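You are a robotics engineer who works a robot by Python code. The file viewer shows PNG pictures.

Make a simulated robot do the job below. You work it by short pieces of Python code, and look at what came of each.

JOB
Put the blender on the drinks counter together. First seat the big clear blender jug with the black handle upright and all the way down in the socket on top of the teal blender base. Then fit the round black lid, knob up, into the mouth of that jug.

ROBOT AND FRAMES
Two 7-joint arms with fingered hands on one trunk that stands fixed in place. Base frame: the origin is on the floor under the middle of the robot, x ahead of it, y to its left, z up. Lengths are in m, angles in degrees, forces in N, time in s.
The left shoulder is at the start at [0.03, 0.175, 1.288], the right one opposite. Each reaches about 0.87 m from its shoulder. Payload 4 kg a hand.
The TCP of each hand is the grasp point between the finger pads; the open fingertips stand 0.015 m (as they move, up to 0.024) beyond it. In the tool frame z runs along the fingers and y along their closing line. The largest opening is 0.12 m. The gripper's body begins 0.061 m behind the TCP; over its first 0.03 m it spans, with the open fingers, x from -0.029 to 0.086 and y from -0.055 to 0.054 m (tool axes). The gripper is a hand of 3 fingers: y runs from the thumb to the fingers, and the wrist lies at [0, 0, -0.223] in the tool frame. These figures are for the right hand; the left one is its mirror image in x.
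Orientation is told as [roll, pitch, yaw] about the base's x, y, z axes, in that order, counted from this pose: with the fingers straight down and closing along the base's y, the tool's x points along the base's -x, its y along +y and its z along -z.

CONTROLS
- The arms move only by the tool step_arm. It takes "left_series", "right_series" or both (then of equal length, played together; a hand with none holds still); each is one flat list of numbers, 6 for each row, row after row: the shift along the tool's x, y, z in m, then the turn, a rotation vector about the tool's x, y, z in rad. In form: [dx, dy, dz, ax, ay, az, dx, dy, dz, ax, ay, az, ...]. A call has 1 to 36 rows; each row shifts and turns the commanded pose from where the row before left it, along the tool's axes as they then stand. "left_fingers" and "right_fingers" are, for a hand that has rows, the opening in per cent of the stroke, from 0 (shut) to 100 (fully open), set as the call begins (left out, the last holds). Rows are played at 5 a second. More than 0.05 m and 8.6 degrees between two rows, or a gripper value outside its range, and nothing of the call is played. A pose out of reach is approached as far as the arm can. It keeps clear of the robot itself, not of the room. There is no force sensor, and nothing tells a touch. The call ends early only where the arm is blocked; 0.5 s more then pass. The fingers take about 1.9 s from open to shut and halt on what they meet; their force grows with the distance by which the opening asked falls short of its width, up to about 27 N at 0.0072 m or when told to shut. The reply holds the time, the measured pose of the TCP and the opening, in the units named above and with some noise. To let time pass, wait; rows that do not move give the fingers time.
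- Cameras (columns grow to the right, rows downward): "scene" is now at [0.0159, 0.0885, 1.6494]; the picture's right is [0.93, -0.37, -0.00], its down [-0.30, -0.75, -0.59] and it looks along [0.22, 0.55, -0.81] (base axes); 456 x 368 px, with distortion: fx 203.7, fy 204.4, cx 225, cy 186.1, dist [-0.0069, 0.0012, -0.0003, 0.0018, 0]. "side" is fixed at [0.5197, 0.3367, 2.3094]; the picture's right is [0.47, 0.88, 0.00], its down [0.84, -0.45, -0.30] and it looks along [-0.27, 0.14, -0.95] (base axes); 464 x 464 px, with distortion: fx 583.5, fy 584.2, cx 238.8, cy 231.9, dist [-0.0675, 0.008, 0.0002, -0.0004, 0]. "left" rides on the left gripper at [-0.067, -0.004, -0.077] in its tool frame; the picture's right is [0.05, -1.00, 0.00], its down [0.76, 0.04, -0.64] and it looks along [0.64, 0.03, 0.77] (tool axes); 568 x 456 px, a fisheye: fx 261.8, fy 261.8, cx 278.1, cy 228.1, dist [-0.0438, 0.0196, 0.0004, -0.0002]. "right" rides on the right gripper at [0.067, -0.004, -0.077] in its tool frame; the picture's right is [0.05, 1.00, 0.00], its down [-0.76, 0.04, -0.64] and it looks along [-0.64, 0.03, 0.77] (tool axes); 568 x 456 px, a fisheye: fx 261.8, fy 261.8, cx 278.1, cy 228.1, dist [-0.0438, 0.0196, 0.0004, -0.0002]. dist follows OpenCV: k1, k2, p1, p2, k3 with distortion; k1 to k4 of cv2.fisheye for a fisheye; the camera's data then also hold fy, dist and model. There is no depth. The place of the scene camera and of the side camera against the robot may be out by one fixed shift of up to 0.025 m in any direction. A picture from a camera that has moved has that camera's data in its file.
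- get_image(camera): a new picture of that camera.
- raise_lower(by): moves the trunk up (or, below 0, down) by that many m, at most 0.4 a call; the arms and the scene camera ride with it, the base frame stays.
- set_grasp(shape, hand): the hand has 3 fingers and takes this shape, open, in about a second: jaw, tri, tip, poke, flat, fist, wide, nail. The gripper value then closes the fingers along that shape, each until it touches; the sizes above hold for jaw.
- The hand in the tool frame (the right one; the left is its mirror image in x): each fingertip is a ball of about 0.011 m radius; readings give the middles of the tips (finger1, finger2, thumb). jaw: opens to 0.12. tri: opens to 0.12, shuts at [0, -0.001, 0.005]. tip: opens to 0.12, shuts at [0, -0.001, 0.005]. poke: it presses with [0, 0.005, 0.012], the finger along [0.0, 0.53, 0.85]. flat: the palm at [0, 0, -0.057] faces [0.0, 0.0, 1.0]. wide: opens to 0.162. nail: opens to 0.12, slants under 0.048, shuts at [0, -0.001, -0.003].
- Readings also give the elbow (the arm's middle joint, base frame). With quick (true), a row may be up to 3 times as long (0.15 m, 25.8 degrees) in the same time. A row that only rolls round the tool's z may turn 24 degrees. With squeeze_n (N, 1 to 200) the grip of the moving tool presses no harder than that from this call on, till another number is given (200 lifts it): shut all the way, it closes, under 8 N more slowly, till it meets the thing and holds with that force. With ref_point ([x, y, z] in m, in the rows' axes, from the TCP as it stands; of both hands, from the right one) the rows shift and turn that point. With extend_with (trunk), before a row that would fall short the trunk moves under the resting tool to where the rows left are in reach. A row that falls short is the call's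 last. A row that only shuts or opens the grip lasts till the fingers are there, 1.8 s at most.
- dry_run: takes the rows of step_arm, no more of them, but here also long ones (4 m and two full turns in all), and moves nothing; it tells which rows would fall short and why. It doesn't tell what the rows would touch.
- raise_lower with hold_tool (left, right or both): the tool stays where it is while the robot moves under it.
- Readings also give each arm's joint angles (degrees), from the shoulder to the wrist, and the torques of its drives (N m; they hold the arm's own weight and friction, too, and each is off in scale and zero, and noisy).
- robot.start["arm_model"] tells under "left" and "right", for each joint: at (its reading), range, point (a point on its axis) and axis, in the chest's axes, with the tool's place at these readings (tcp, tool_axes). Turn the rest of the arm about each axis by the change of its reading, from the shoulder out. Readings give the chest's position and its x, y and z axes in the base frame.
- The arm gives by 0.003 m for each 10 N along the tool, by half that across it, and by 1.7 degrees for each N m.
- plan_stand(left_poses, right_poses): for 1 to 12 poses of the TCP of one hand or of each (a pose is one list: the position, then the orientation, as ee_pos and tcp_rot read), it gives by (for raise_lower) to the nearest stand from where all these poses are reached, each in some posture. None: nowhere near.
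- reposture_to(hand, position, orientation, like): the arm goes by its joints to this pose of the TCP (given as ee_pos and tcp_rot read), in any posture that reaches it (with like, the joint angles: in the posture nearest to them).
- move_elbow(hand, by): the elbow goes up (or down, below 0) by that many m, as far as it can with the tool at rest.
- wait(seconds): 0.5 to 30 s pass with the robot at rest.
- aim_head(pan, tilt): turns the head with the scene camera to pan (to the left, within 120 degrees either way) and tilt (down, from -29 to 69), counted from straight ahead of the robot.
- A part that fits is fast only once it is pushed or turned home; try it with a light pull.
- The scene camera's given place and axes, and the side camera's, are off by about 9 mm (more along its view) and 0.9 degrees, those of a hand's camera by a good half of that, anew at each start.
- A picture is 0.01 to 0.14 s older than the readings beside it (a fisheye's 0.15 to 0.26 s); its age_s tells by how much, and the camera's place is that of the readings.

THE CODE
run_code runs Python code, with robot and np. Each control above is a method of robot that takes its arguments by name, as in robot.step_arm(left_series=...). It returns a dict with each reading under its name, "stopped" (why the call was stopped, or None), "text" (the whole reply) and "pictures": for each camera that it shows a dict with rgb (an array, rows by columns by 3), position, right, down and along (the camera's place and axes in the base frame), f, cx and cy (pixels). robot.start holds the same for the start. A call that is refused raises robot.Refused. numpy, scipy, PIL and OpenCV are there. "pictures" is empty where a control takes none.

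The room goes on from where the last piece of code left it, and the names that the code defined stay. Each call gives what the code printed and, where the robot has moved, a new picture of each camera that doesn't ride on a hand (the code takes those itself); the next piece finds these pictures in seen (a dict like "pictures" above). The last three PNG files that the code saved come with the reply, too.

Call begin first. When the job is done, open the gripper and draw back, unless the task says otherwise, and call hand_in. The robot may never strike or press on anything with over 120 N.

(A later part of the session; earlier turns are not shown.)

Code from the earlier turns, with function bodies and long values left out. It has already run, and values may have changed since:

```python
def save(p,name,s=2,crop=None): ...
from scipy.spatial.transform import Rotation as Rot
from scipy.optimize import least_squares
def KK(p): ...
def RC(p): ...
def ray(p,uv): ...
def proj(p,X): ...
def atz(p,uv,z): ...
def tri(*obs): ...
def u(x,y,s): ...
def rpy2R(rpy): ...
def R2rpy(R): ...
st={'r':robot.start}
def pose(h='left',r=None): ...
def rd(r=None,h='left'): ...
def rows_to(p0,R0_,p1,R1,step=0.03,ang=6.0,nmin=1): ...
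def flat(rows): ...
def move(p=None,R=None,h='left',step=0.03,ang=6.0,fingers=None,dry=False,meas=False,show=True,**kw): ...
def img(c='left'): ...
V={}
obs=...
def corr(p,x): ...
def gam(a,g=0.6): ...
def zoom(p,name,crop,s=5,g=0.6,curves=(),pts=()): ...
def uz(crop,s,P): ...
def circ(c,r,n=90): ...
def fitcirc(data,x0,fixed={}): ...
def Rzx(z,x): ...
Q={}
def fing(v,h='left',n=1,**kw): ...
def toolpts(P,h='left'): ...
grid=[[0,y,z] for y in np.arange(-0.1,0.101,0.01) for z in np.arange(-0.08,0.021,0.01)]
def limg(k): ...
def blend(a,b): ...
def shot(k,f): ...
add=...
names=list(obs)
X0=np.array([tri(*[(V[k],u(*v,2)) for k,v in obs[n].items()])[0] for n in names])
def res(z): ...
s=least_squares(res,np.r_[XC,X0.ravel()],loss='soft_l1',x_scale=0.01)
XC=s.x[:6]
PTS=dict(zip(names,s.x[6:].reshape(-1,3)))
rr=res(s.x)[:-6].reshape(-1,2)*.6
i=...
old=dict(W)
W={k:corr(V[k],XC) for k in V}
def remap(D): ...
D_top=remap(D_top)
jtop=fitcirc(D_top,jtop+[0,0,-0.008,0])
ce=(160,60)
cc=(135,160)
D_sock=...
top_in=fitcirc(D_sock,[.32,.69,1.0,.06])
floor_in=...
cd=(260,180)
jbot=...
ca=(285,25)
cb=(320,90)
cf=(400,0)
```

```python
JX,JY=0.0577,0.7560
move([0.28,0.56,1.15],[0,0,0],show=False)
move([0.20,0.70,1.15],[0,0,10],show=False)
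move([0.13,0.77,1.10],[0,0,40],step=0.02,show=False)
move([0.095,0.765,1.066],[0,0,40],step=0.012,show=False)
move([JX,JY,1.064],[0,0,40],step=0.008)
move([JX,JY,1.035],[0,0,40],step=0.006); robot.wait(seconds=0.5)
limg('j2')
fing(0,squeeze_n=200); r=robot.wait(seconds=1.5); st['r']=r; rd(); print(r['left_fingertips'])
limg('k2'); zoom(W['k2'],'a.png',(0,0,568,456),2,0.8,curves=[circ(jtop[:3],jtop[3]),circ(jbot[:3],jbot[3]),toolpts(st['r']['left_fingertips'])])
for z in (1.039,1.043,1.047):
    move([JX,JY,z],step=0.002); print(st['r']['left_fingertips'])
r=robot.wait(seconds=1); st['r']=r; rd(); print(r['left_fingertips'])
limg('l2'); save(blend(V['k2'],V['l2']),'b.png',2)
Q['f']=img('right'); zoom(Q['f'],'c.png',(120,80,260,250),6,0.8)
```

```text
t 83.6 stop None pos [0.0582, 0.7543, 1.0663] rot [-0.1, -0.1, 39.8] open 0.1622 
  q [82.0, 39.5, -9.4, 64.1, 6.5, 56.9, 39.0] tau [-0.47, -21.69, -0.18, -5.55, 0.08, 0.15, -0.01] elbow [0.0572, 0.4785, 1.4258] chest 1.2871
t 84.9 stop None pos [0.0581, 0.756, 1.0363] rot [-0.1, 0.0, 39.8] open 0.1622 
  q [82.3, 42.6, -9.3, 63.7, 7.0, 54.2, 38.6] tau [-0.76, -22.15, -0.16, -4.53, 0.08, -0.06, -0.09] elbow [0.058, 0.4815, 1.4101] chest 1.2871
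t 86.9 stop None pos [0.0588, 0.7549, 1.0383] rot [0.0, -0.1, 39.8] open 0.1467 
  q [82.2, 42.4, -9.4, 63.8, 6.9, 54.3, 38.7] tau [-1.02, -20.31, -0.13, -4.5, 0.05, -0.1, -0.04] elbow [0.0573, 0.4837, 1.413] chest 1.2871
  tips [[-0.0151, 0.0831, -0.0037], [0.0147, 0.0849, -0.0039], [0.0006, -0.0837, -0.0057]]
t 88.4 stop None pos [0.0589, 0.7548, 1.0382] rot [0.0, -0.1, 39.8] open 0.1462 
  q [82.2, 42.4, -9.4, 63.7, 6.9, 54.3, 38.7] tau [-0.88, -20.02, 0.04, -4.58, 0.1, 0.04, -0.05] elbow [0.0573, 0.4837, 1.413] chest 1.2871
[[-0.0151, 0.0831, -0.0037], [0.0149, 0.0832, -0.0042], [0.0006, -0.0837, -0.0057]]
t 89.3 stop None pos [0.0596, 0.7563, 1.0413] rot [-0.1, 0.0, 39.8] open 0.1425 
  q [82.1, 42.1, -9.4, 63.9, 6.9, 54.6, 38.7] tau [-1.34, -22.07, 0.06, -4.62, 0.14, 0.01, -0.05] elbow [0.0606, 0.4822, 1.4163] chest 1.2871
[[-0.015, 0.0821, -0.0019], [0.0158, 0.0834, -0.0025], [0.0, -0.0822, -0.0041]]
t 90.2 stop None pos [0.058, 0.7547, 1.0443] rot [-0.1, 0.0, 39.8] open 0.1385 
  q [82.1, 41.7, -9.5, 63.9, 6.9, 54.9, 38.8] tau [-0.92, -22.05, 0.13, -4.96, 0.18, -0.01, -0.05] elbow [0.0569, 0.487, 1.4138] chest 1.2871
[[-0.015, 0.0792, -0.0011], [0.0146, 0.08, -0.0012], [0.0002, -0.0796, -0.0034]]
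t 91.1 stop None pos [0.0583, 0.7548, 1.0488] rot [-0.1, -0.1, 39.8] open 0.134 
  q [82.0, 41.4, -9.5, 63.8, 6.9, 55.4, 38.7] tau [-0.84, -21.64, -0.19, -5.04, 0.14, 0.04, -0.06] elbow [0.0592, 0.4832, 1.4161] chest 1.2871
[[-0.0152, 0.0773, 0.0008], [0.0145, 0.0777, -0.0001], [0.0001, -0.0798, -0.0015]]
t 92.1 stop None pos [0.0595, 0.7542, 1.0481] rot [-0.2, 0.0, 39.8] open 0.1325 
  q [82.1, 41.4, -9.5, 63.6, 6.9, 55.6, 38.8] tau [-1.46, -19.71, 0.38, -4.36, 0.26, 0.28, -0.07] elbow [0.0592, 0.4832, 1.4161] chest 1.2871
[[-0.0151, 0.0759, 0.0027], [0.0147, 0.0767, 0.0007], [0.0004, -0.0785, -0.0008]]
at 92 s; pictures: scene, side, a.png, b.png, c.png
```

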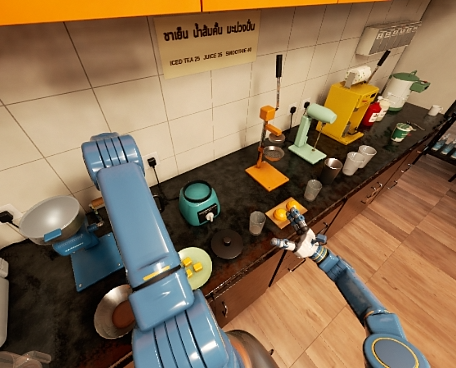

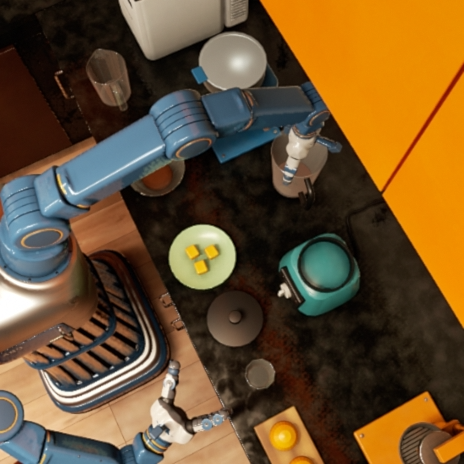

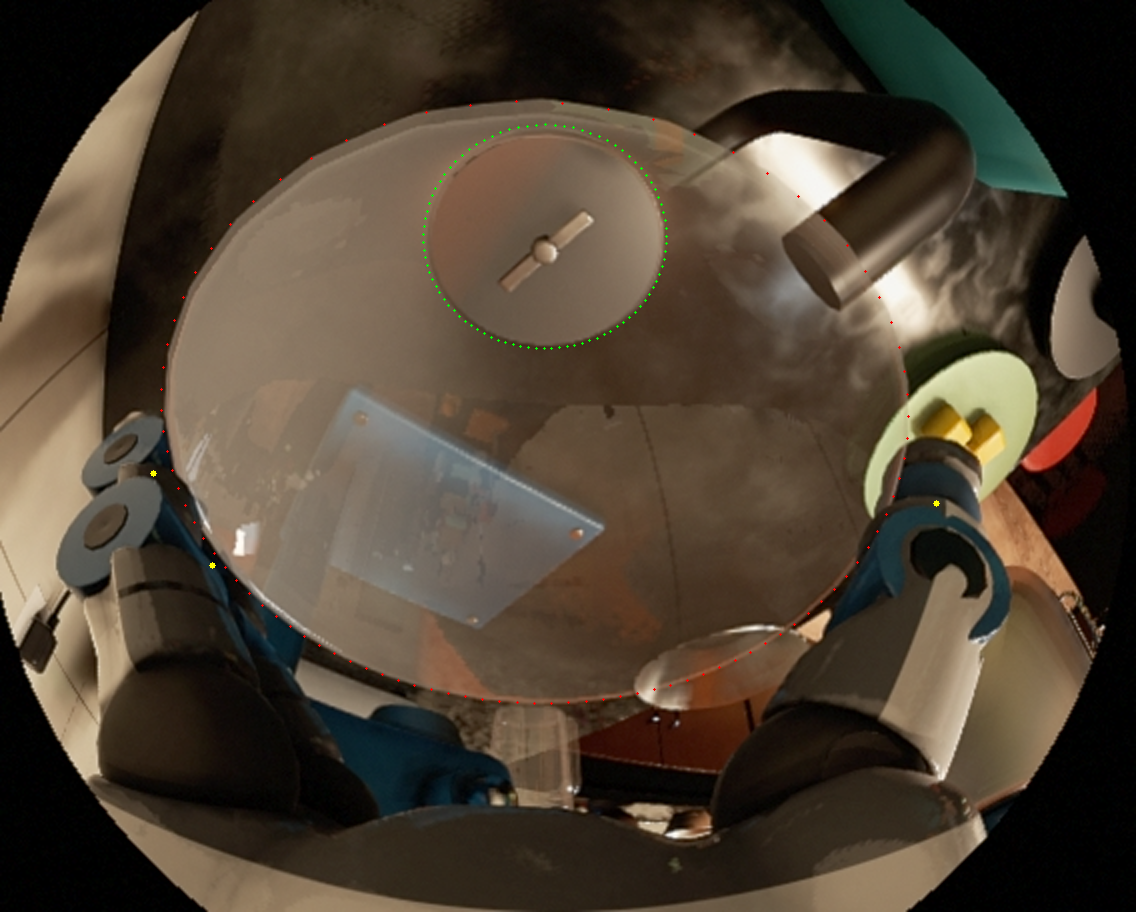

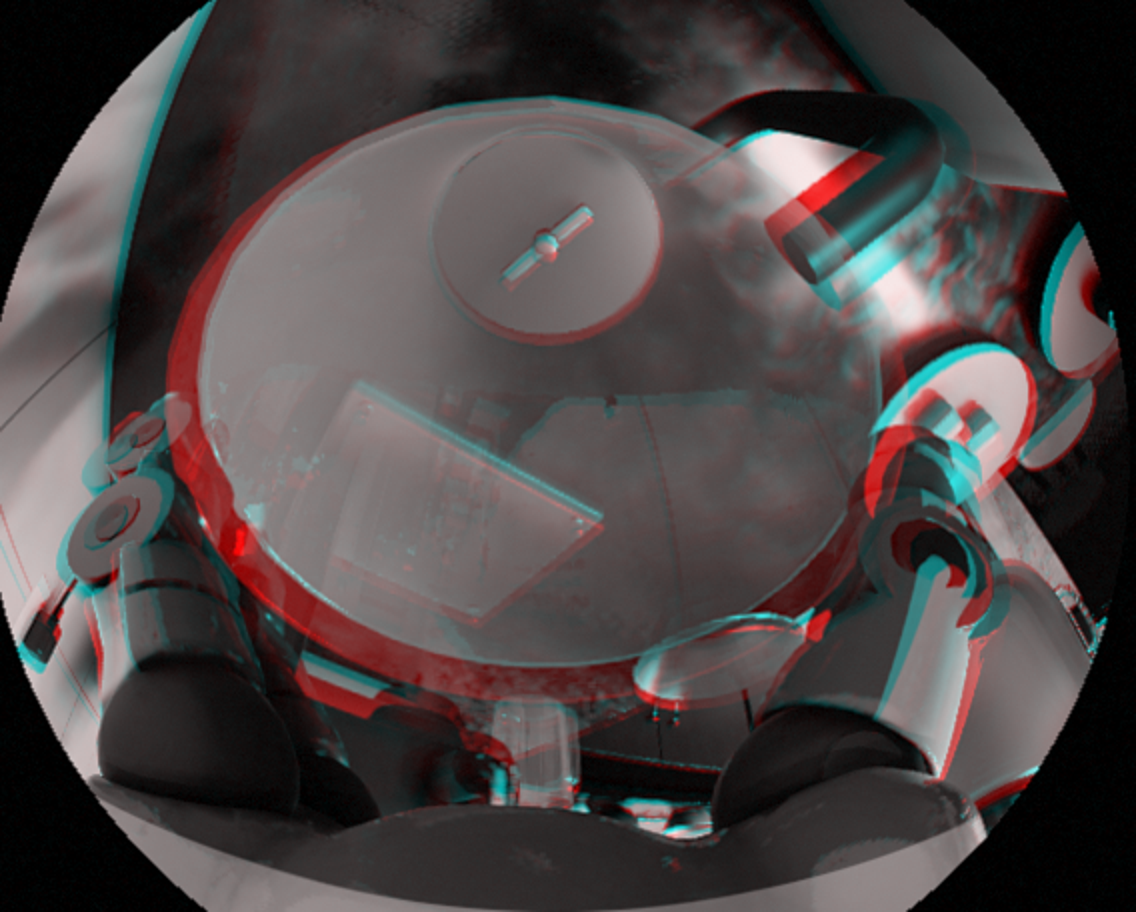

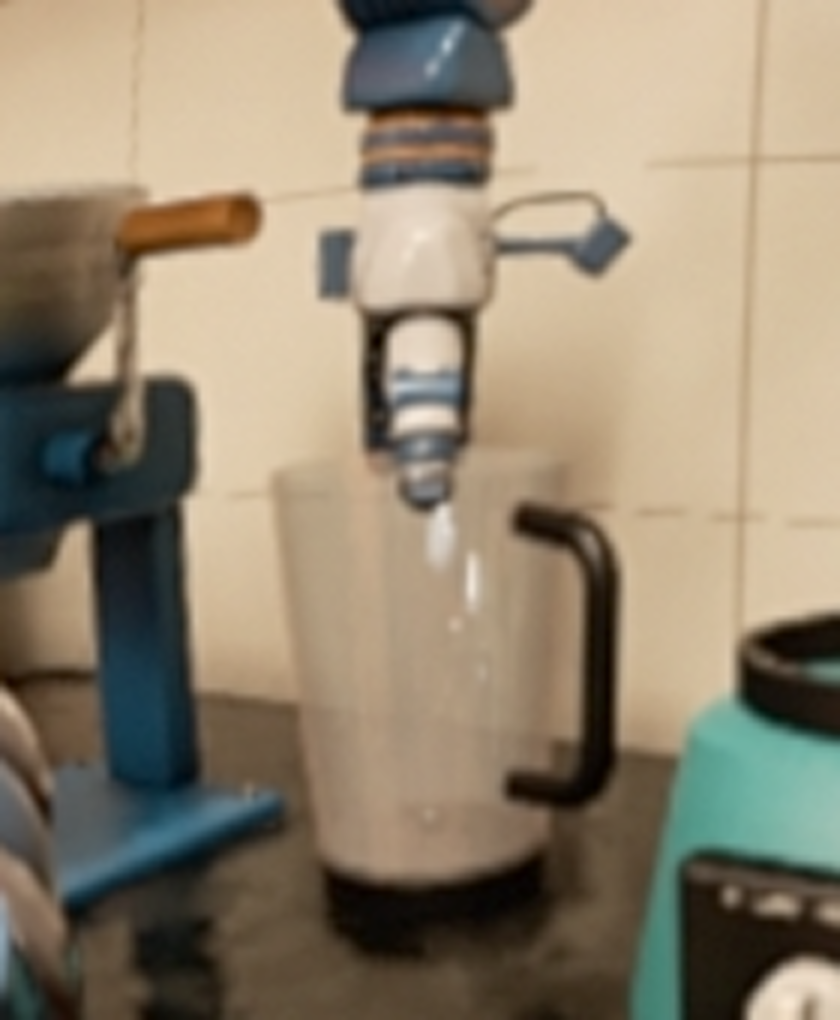

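```python
fing(100); robot.wait(seconds=0.7)
move([JX,JY,1.066],step=0.006,show=False); robot.wait(seconds=0.5); limg('n2')
move([0.12,0.765,1.10],[0,0,40],step=0.012,show=False)
move([0.20,0.70,1.15],[0,0,0],show=False)
move([0.37,0.44,1.10],[0,0,-58]); 
r=robot.set_grasp(shape='jaw',hand='left'); st['r']=r
fing(25); robot.wait(seconds=0.7); Q['g']=img('right'); tips_g=st['r']['left_fingertips']
fing(3); r=robot.wait(seconds=0.7); st['r']=r; rd(); print(r['left_fingertips']); Q['h']=img('right')
zoom(Q['g'],'a.png',(150,30,330,220),5,0.8,curves=[toolpts(grid),toolpts(tips_g)])
zoom(Q['h'],'b.png',(150,30,330,220),5,0.8,curves=[toolpts(grid),toolpts(st['r']['left_fingertips'])])
zoom(W['n2'],'c.png',(0,0,568,456),2,0.8,curves=[circ(jtop[:3],jtop[3]),circ(jbot[:3],jbot[3])])
```

```text
t 93.4 stop None pos [0.0587, 0.7565, 1.0475] rot [-0.1, 0.0, 39.8] open 0.1595 
  q [82.0, 41.4, -9.5, 63.8, 6.9, 55.3, 38.8] tau [-0.8, -22.45, -0.08, -5.3, 0.06, -0.01, -0.08] elbow [0.0592, 0.4832, 1.4161] chest 1.2871
  tips [[-0.0168, 0.0878, -0.0084], [0.0151, 0.091, -0.0105], [-0.0003, -0.0907, -0.0114]]
t 102.0 stop None pos [0.371, 0.439, 1.1017] rot [0.1, 0.2, -58.0] open 0.1596 
  q [41.6, 21.8, 8.6, 108.8, -30.6, 42.0, 19.7] tau [-3.75, -15.79, 2.89, -3.68, 0.09, -0.06, -0.14] elbow [0.149, 0.3697, 1.5317] chest 1.2896
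t 105.4 stop None pos [0.3708, 0.4392, 1.1018] rot [0.2, 0.1, -58.0] open 0.0292 
  q [41.7, 21.8, 8.6, 108.8, -30.5, 42.0, 19.6] tau [-3.94, -15.84, 2.52, -3.75, 0.05, 0.0, -0.07] elbow [0.1496, 0.3713, 1.532] chest 1.2895
  tips [[-0.015, 0.0235, 0.0053], [0.0149, 0.0253, 0.0036], [0.0006, -0.0253, 0.0036]]
t 107.6 stop None pos [0.3708, 0.4392, 1.1018] rot [0.2, 0.1, -58.0] open 0.0054 
  q [41.7, 21.8, 8.6, 108.8, -30.4, 42.0, 19.6] tau [-3.45, -15.74, 2.82, -4.25, 0.09, 0.05, -0.05] elbow [0.1496, 0.3713, 1.532] chest 1.2895
  tips [[-0.0153, 0.0078, 0.002], [0.0154, 0.0085, 0.0019], [0.0009, -0.0085, -0.0011]]
t 108.3 stop None pos [0.3708, 0.4392, 1.1018] rot [0.2, 0.1, -58.0] open 0.0032 
  q [41.7, 21.8, 8.6, 108.8, -30.4, 42.0, 19.6] tau [-3.52, -15.65, 2.79, -4.16, 0.08, 0.04, -0.03] elbow [0.1496, 0.3713, 1.532] chest 1.2895
[[-0.0161, 0.0117, 0.0046], [0.0156, 0.0122, 0.0048], [0.0004, -0.0144, 0.0047]]
at 108 s; pictures: scene, side, a.png, b.png, c.png
```

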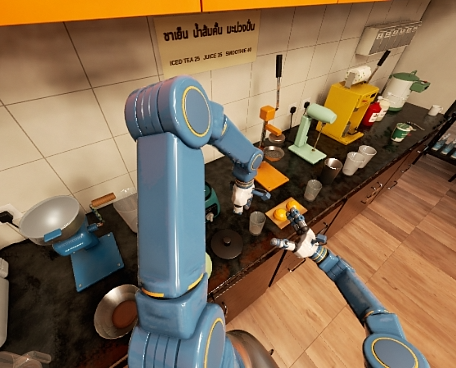

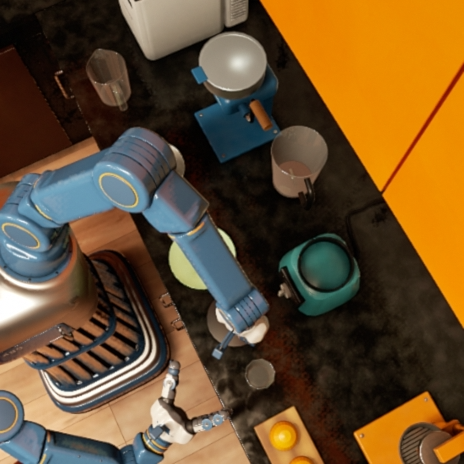

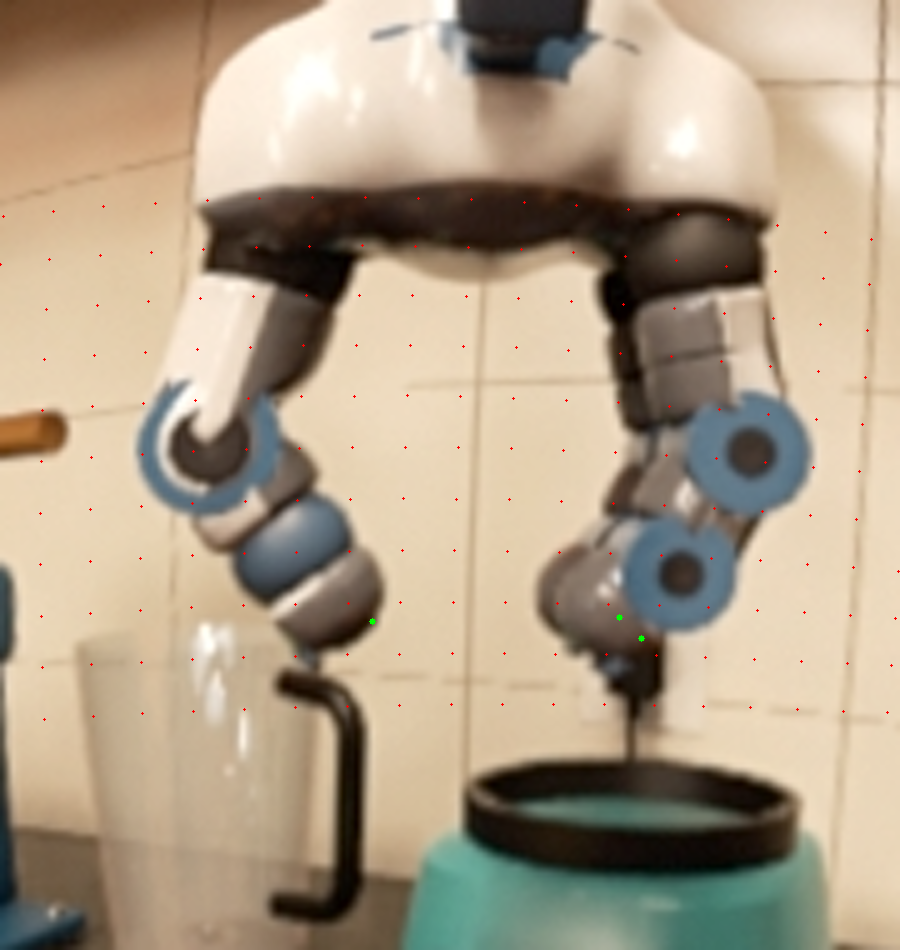

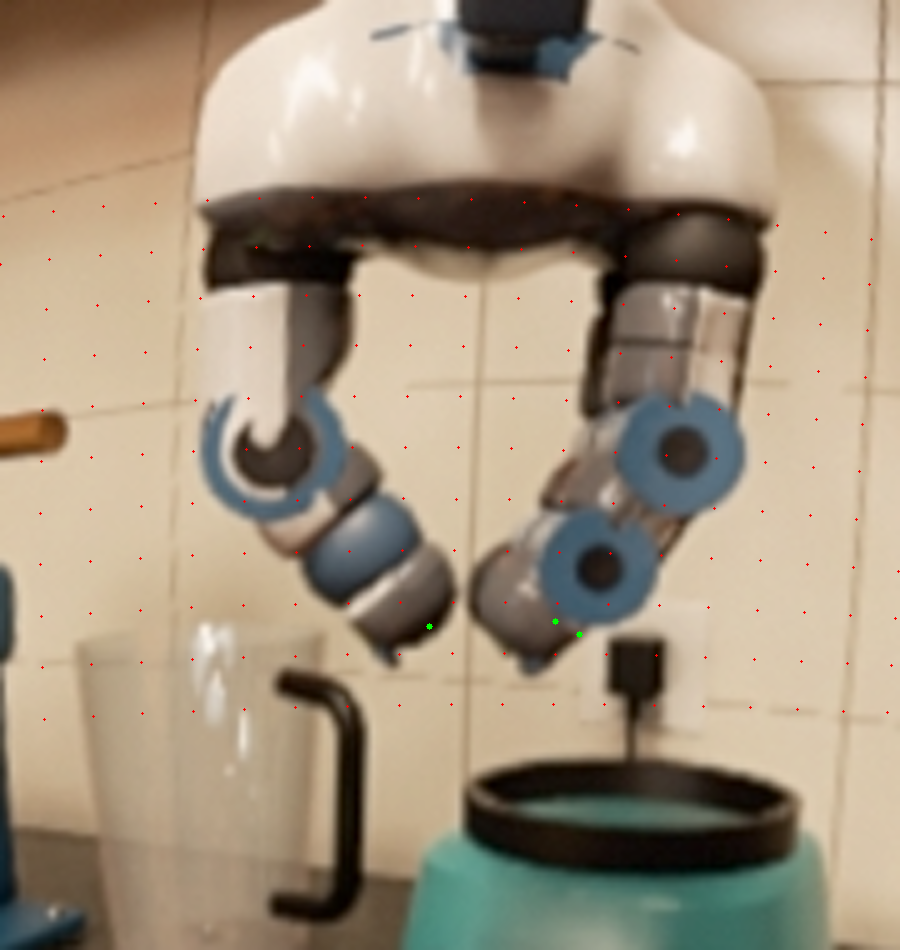

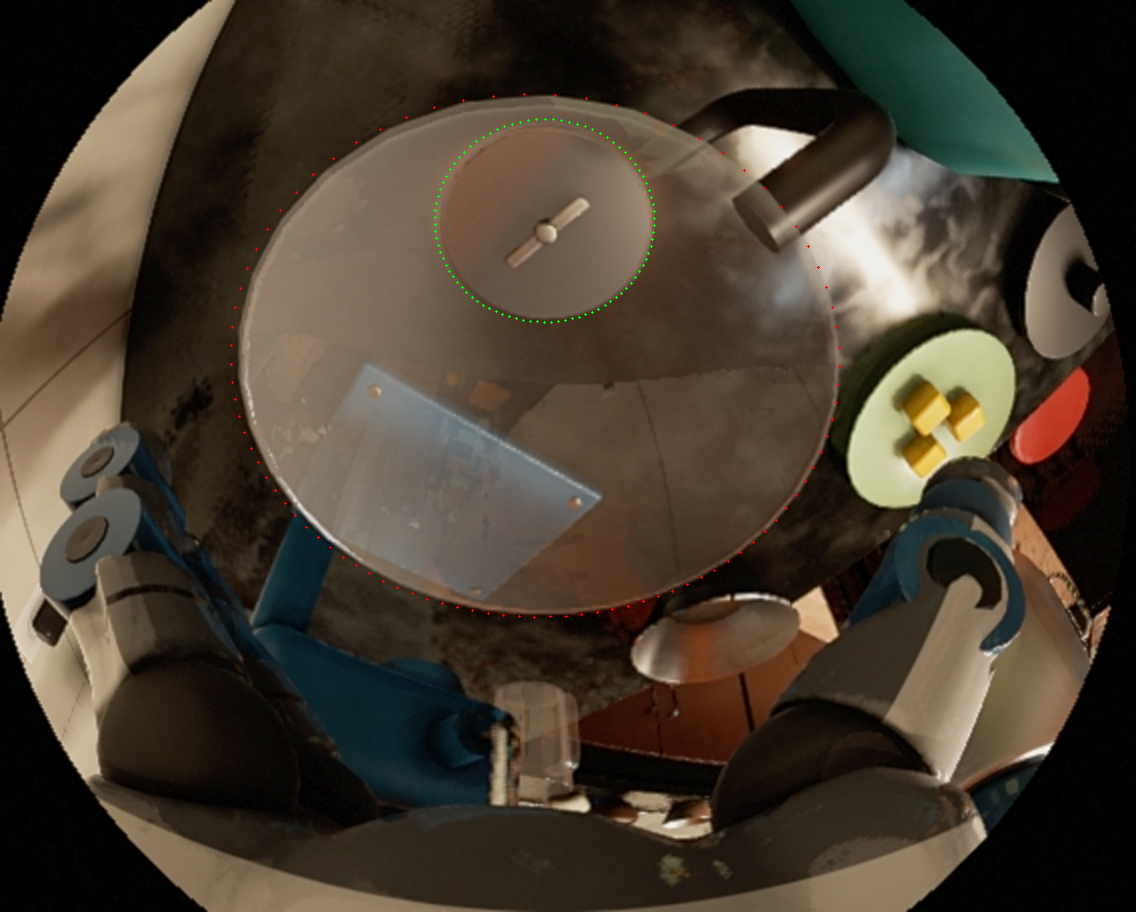

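```python
JX,JY=0.0575,0.7562
thp=-65; e=np.array([np.cos(np.radians(thp)),np.sin(np.radians(thp)),0])
RG=rpy2R([22,0,thp+90])
mid=np.array([JX,JY,0.993])+0.061*e
PG=mid-RG@np.array([0,-0.001,0.0045]); print(PG)
fing(38)
move([0.30,0.52,1.16],[0,0,-10],show=False)
d=move([0.17,0.68,1.12],RG,dry=True)
move([0.17,0.68,1.12],RG,step=0.025)
move(PG+[0,0,0.092]+0.006*e,RG,step=0.012); robot.wait(seconds=0.5)
limg('s'); zoom(W['s'],'a.png',(0,0,568,456),2,0.8,curves=[circ(jtop[:3],jtop[3]),circ(jbot[:3],jbot[3]),toolpts(st['r']['left_fingertips'])])
Q['i']=img('right'); zoom(Q['i'],'b.png',(80,30,300,260),4.5,0.8)
print(toolpts(st['r']['left_fingertips']), np.linalg.norm(toolpts(st['r']['left_fingertips'])[:,:2]-[JX,JY],axis=1))
```

```text
[0.0836 0.7002 0.9975]
t 109.4 stop None pos [0.3708, 0.4392, 1.1018] rot [0.2, 0.1, -58.0] open 0.0437 
  q [41.7, 21.8, 8.6, 108.8, -30.5, 42.0, 19.6] tau [-3.98, -15.72, 2.62, -4.17, 0.09, 0.1, -0.08] elbow [0.1496, 0.3713, 1.532] chest 1.2895
  tips [[-0.0154, 0.0328, 0.0046], [0.0145, 0.0329, 0.0043], [0.0008, -0.0343, 0.0041]]
every row is in reach
left fingertips at the last pose, as now bent (base frame): [[0.17, 0.715, 1.13], [0.143, 0.702, 1.13], [0.183, 0.652, 1.106]]
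t 113.7 stop None pos [0.1686, 0.6786, 1.1222] rot [21.8, -0.2, 25.2] open 0.044 
  q [51.7, 19.4, -17.7, 100.7, -35.0, 31.6, 75.6] tau [-2.61, -16.83, 0.36, -4.61, -0.23, -0.19, -0.02] elbow [0.1075, 0.3919, 1.5326] chest 1.2894
t 115.6 stop None pos [0.0865, 0.6944, 1.0921] rot [21.9, -0.2, 25.1] open 0.044 
  q [63.7, 20.6, -17.1, 103.7, -30.0, 21.7, 63.6] tau [-1.89, -16.92, 0.22, -4.25, -0.15, -0.28, -0.01] elbow [0.0865, 0.4078, 1.5225] chest 1.2894
[[0.0868 0.73   1.1001]
 [0.0597 0.7173 1.1003]
 [0.0987 0.6667 1.0755]] [0.0393 0.0389 0.0986]
at 116 s; pictures: scene, side, a.png, b.png
```

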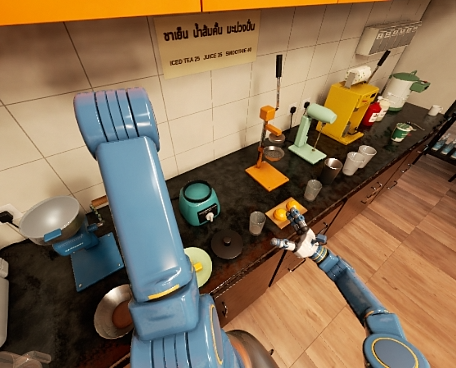

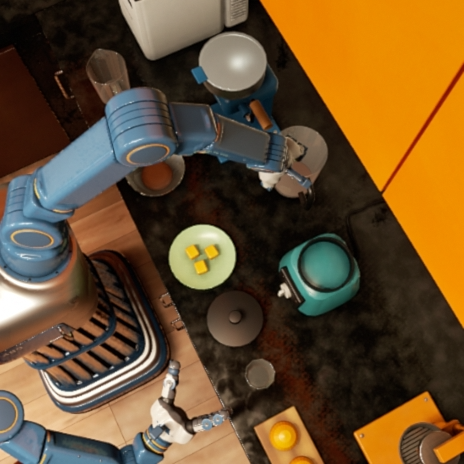

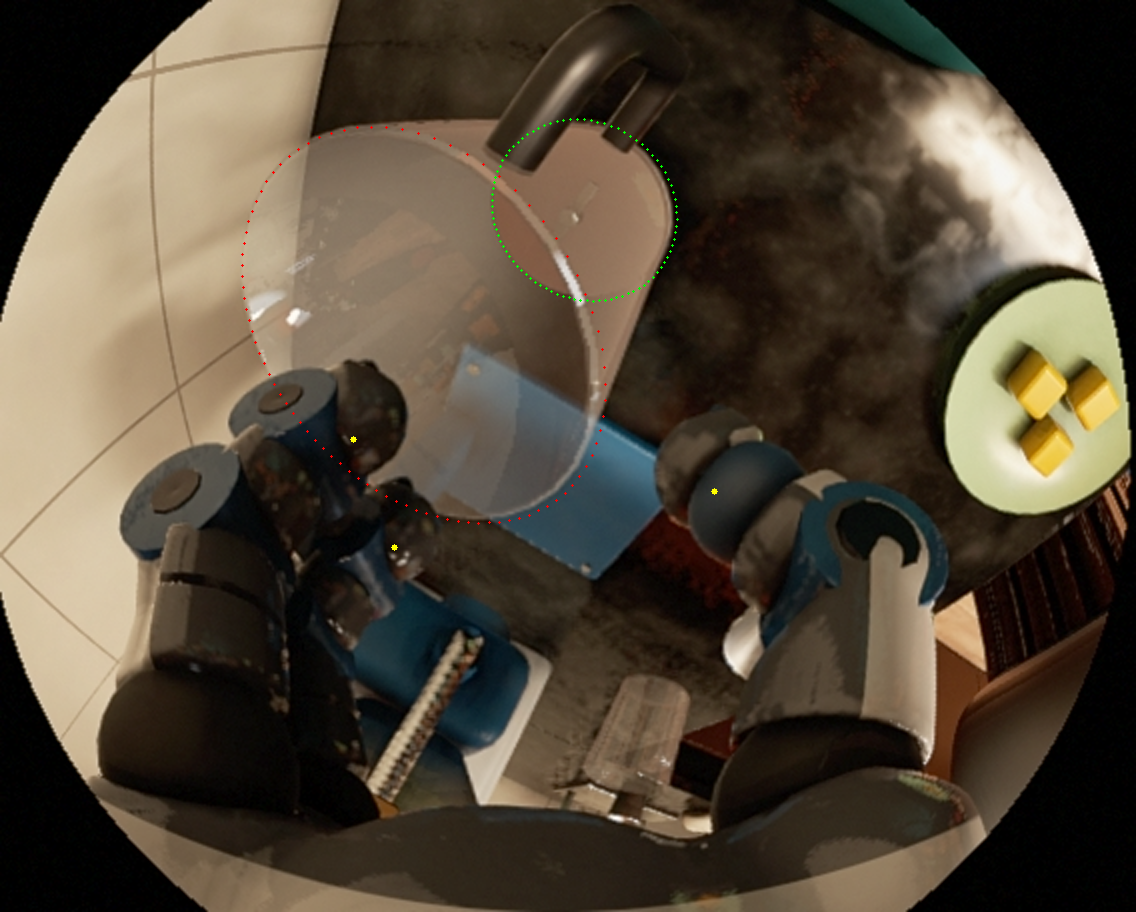

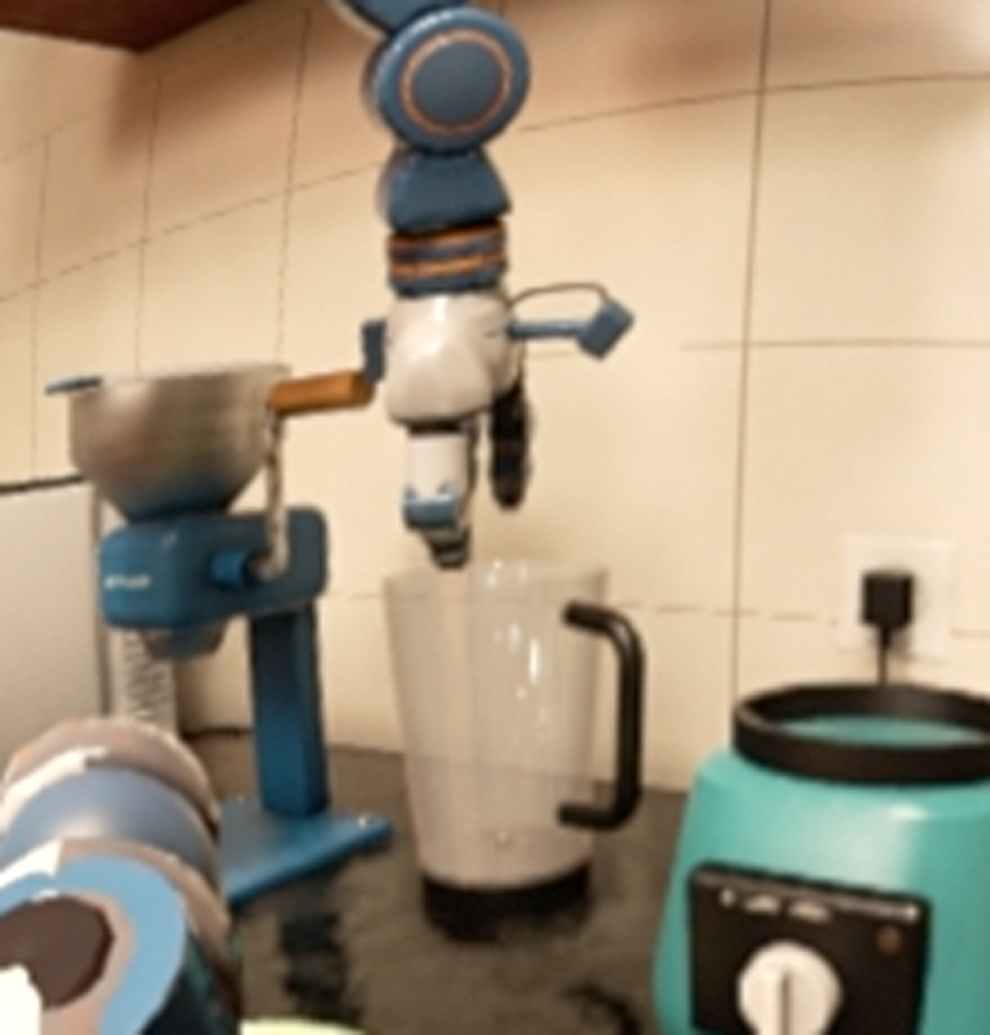

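```python
move(PG+[0,0,0.03]+0.002*e,RG,step=0.01)
move(PG,RG,step=0.006); robot.wait(seconds=0.5)
limg('t'); zoom(W['t'],'a.png',(0,0,568,456),2,0.8,curves=[circ(jtop[:3],jtop[3]),circ(jbot[:3],jbot[3]),toolpts(st['r']['left_fingertips'])])
Q['j']=img('right'); zoom(Q['j'],'b.png',(120,80,260,250),6,0.8)
print(toolpts(st['r']['left_fingertips']), np.linalg.norm(toolpts(st['r']['left_fingertips'])[:,:2]-[JX,JY],axis=1))
```

```text
t 117.9 stop None pos [0.0866, 0.6968, 1.029] rot [21.9, -0.2, 25.1] open 0.044 
  q [63.0, 29.5, -20.1, 102.3, -30.4, 14.2, 66.6] tau [-1.89, -17.95, -0.82, -3.86, -0.09, -0.19, 0.02] elbow [0.1076, 0.4369, 1.4838] chest 1.2894
t 119.4 stop None pos [0.0851, 0.6989, 0.9994] rot [21.9, -0.2, 25.1] open 0.044 
  q [63.1, 34.2, -21.1, 100.6, -29.9, 11.1, 67.5] tau [-1.66, -18.41, -1.02, -3.3, 0.03, -0.25, -0.02] elbow [0.1149, 0.4485, 1.4632] chest 1.2894
[[0.0854 0.7345 1.0074]
 [0.0583 0.7218 1.0076]
 [0.0973 0.6712 0.9828]] [0.0353 0.0344 0.0939]
at 120 s; pictures: scene, side, a.png, b.png
```

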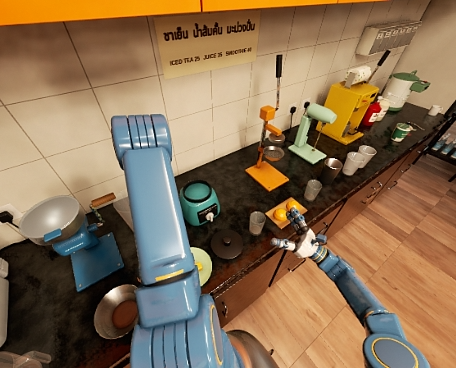

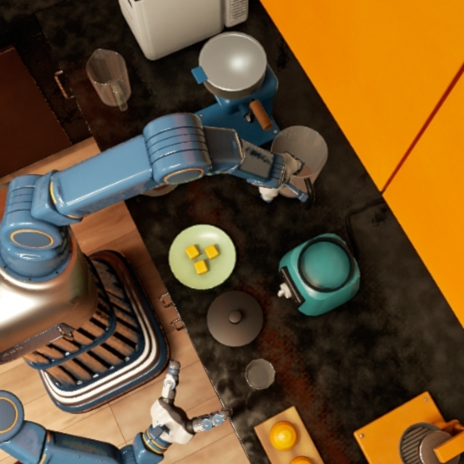

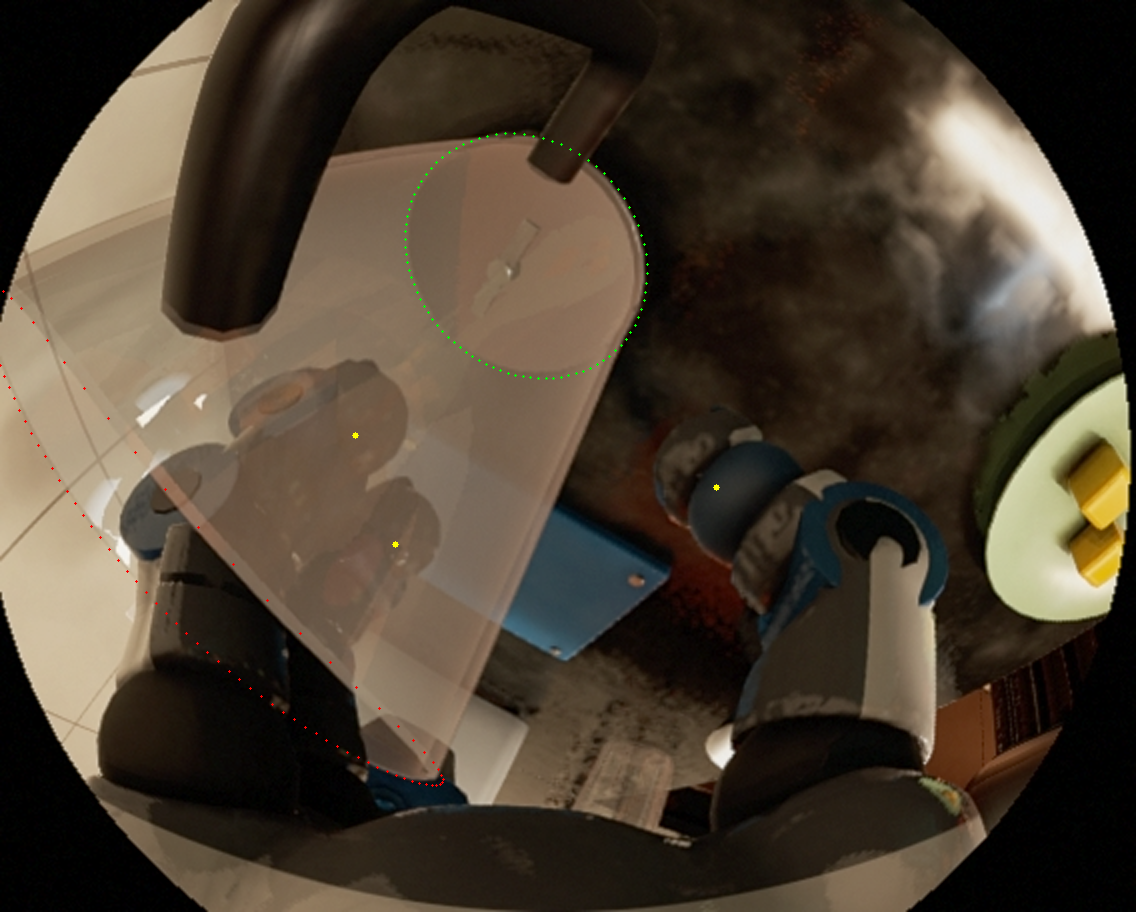

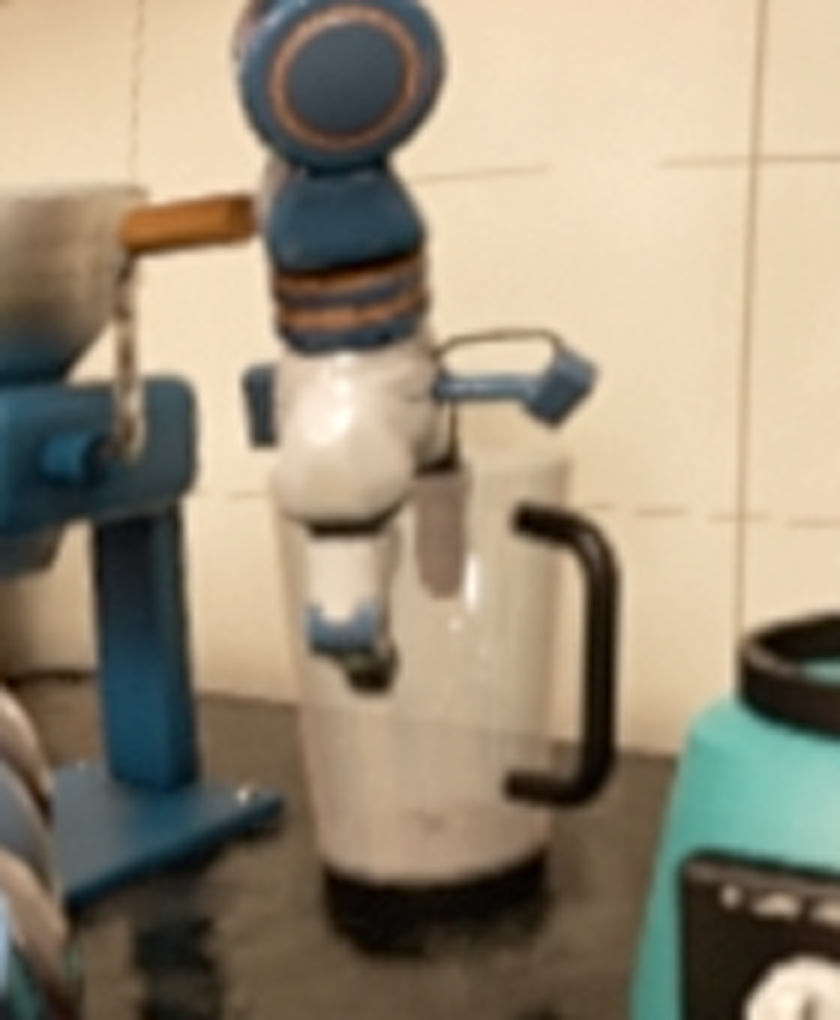

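```python
PG2=PG-0.0025*e+[0,0,-0.002]
move(PG2,RG,step=0.002); robot.wait(seconds=0.5); limg('t2')
fing(15); 
fing(0,squeeze_n=200); r=robot.wait(seconds=1.5); st['r']=r; rd(); print(r['left_fingertips'])
print(toolpts(st['r']['left_fingertips']), np.linalg.norm(toolpts(st['r']['left_fingertips'])[:,:2]-[JX,JY],axis=1))
limg('u'); zoom(W['u'],'a.png',(0,0,568,456),2,0.8,curves=[circ(jtop[:3],jtop[3]),circ(jbot[:3],jbot[3]),toolpts(st['r']['left_fingertips'])])
Q['k']=img('right'); zoom(Q['k'],'b.png',(120,80,260,250),6,0.8)
```

```text
t 120.4 stop None pos [0.0835, 0.7001, 0.9972] rot [21.9, -0.2, 25.1] open 0.044 
  q [63.8, 34.7, -20.6, 99.9, -29.7, 11.2, 67.2] tau [-1.14, -18.61, -0.8, -3.57, 0.05, -0.14, -0.05] elbow [0.1144, 0.4505, 1.459] chest 1.2894
t 122.4 stop None pos [0.0835, 0.6998, 0.9973] rot [21.9, -0.2, 25.1] open 0.0186 
  q [63.8, 34.7, -20.6, 100.0, -29.8, 11.2, 67.2] tau [-1.43, -18.66, -0.97, -3.81, 0.01, -0.13, -0.07] elbow [0.1159, 0.4525, 1.4587] chest 1.2894
  tips [[-0.0152, 0.0193, 0.0049], [0.0149, 0.0188, 0.0035], [-0.0005, -0.0205, 0.0028]]
t 124.4 stop None pos [0.0832, 0.6996, 0.9974] rot [21.8, -0.2, 25.1] open 0.0025 
  q [63.9, 34.5, -20.5, 100.1, -29.7, 11.2, 67.0] tau [-1.43, -19.94, -0.51, -4.29, -0.09, -0.12, -0.1] elbow [0.1116, 0.4503, 1.4634] chest 1.2894
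  tips [[-0.0149, 0.0094, 0.0072], [0.0155, 0.0098, 0.0077], [0.0005, -0.0111, 0.0019]]
t 125.9 stop None pos [0.0834, 0.6999, 0.9976] rot [21.8, -0.2, 25.1] open 0.0029 
  q [64.0, 34.5, -20.4, 100.0, -29.7, 11.2, 67.0] tau [-1.18, -20.32, -0.54, -4.15, -0.1, -0.23, -0.12] elbow [0.1116, 0.4503, 1.4634] chest 1.2894
[[-0.0149, 0.0094, 0.0072], [0.0155, 0.0098, 0.0077], [0.0005, -0.0111, 0.0019]]
[[0.0921 0.7166 0.9945]
 [0.0643 0.7042 0.994 ]
 [0.087  0.691  0.9917]] [0.0526 0.0525 0.0716]
at 126 s; pictures: scene, side, a.png, b.png
```

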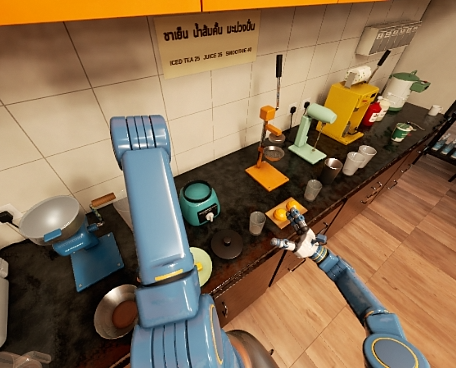

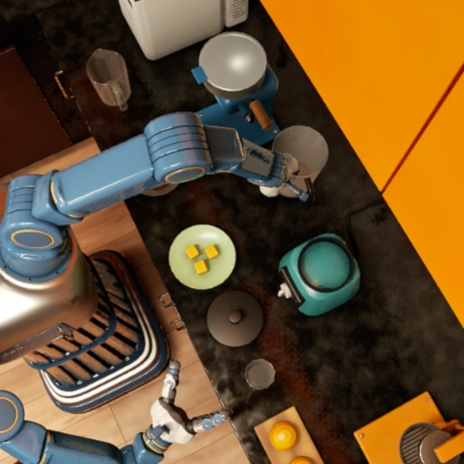

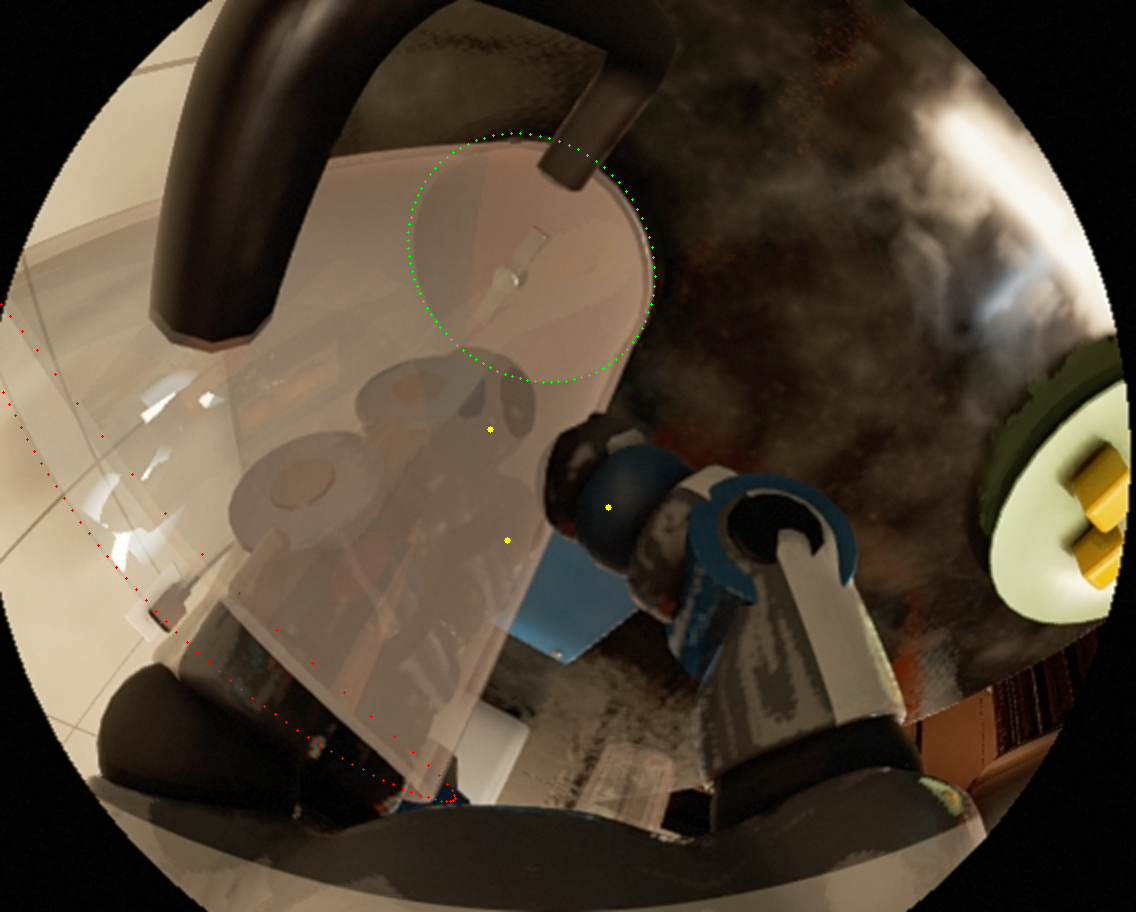

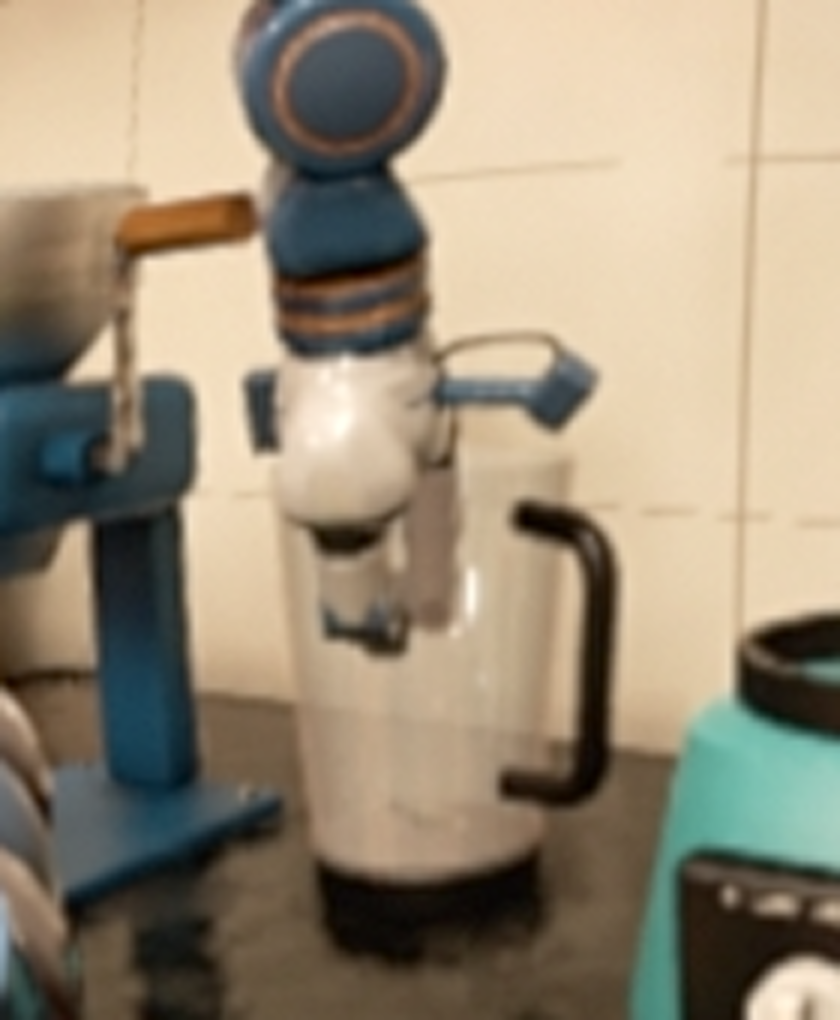

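```python
move(PG2+[0,0,0.015],RG,step=0.003); r=robot.wait(seconds=1.0); st['r']=r; rd(); print(r['left_fingertips'])
limg('v'); save(blend(V['u'],V['v']),'a.png',2)
Q['l']=img('right'); zoom(Q['l'],'b.png',(120,80,260,250),6,0.8)
r=robot.wait(seconds=3.0); st['r']=r; rd(); print(r['left_fingertips'])
limg('w'); save(blend(V['v'],V['w']),'c.png',2)
```

```text
t 127.9 stop None pos [0.0829, 0.6999, 1.0141] rot [21.9, 0.1, 25.0] open 0.0031 
  q [63.4, 32.2, -20.6, 100.9, -29.7, 12.9, 66.3] tau [-1.56, -21.08, -1.23, -5.02, -0.1, -0.39, -0.04] elbow [0.1136, 0.4437, 1.4702] chest 1.2894
t 128.9 stop None pos [0.0828, 0.6999, 1.0142] rot [21.9, 0.1, 25.0] open 0.0029 
  q [63.4, 32.2, -20.5, 100.9, -29.7, 12.9, 66.3] tau [-1.64, -21.2, -0.96, -5.17, -0.14, -0.46, -0.03] elbow [0.1136, 0.4437, 1.4702] chest 1.2894
[[-0.0149, 0.0094, 0.0072], [0.0151, 0.0087, 0.0063], [0.0001, -0.0103, 0.0022]]
t 131.9 stop None pos [0.0828, 0.6998, 1.0142] rot [21.9, 0.1, 25.0] open 0.0029 
  q [63.4, 32.2, -20.6, 100.9, -29.7, 12.9, 66.3] tau [-1.44, -20.98, -1.08, -4.83, -0.08, -0.44, -0.02] elbow [0.1136, 0.4437, 1.4702] chest 1.2894
[[-0.0145, 0.009, 0.0069], [0.0151, 0.0087, 0.0063], [0.0001, -0.0103, 0.0022]]
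at 132 s; pictures: scene, side, a.png, b.png, c.png
```

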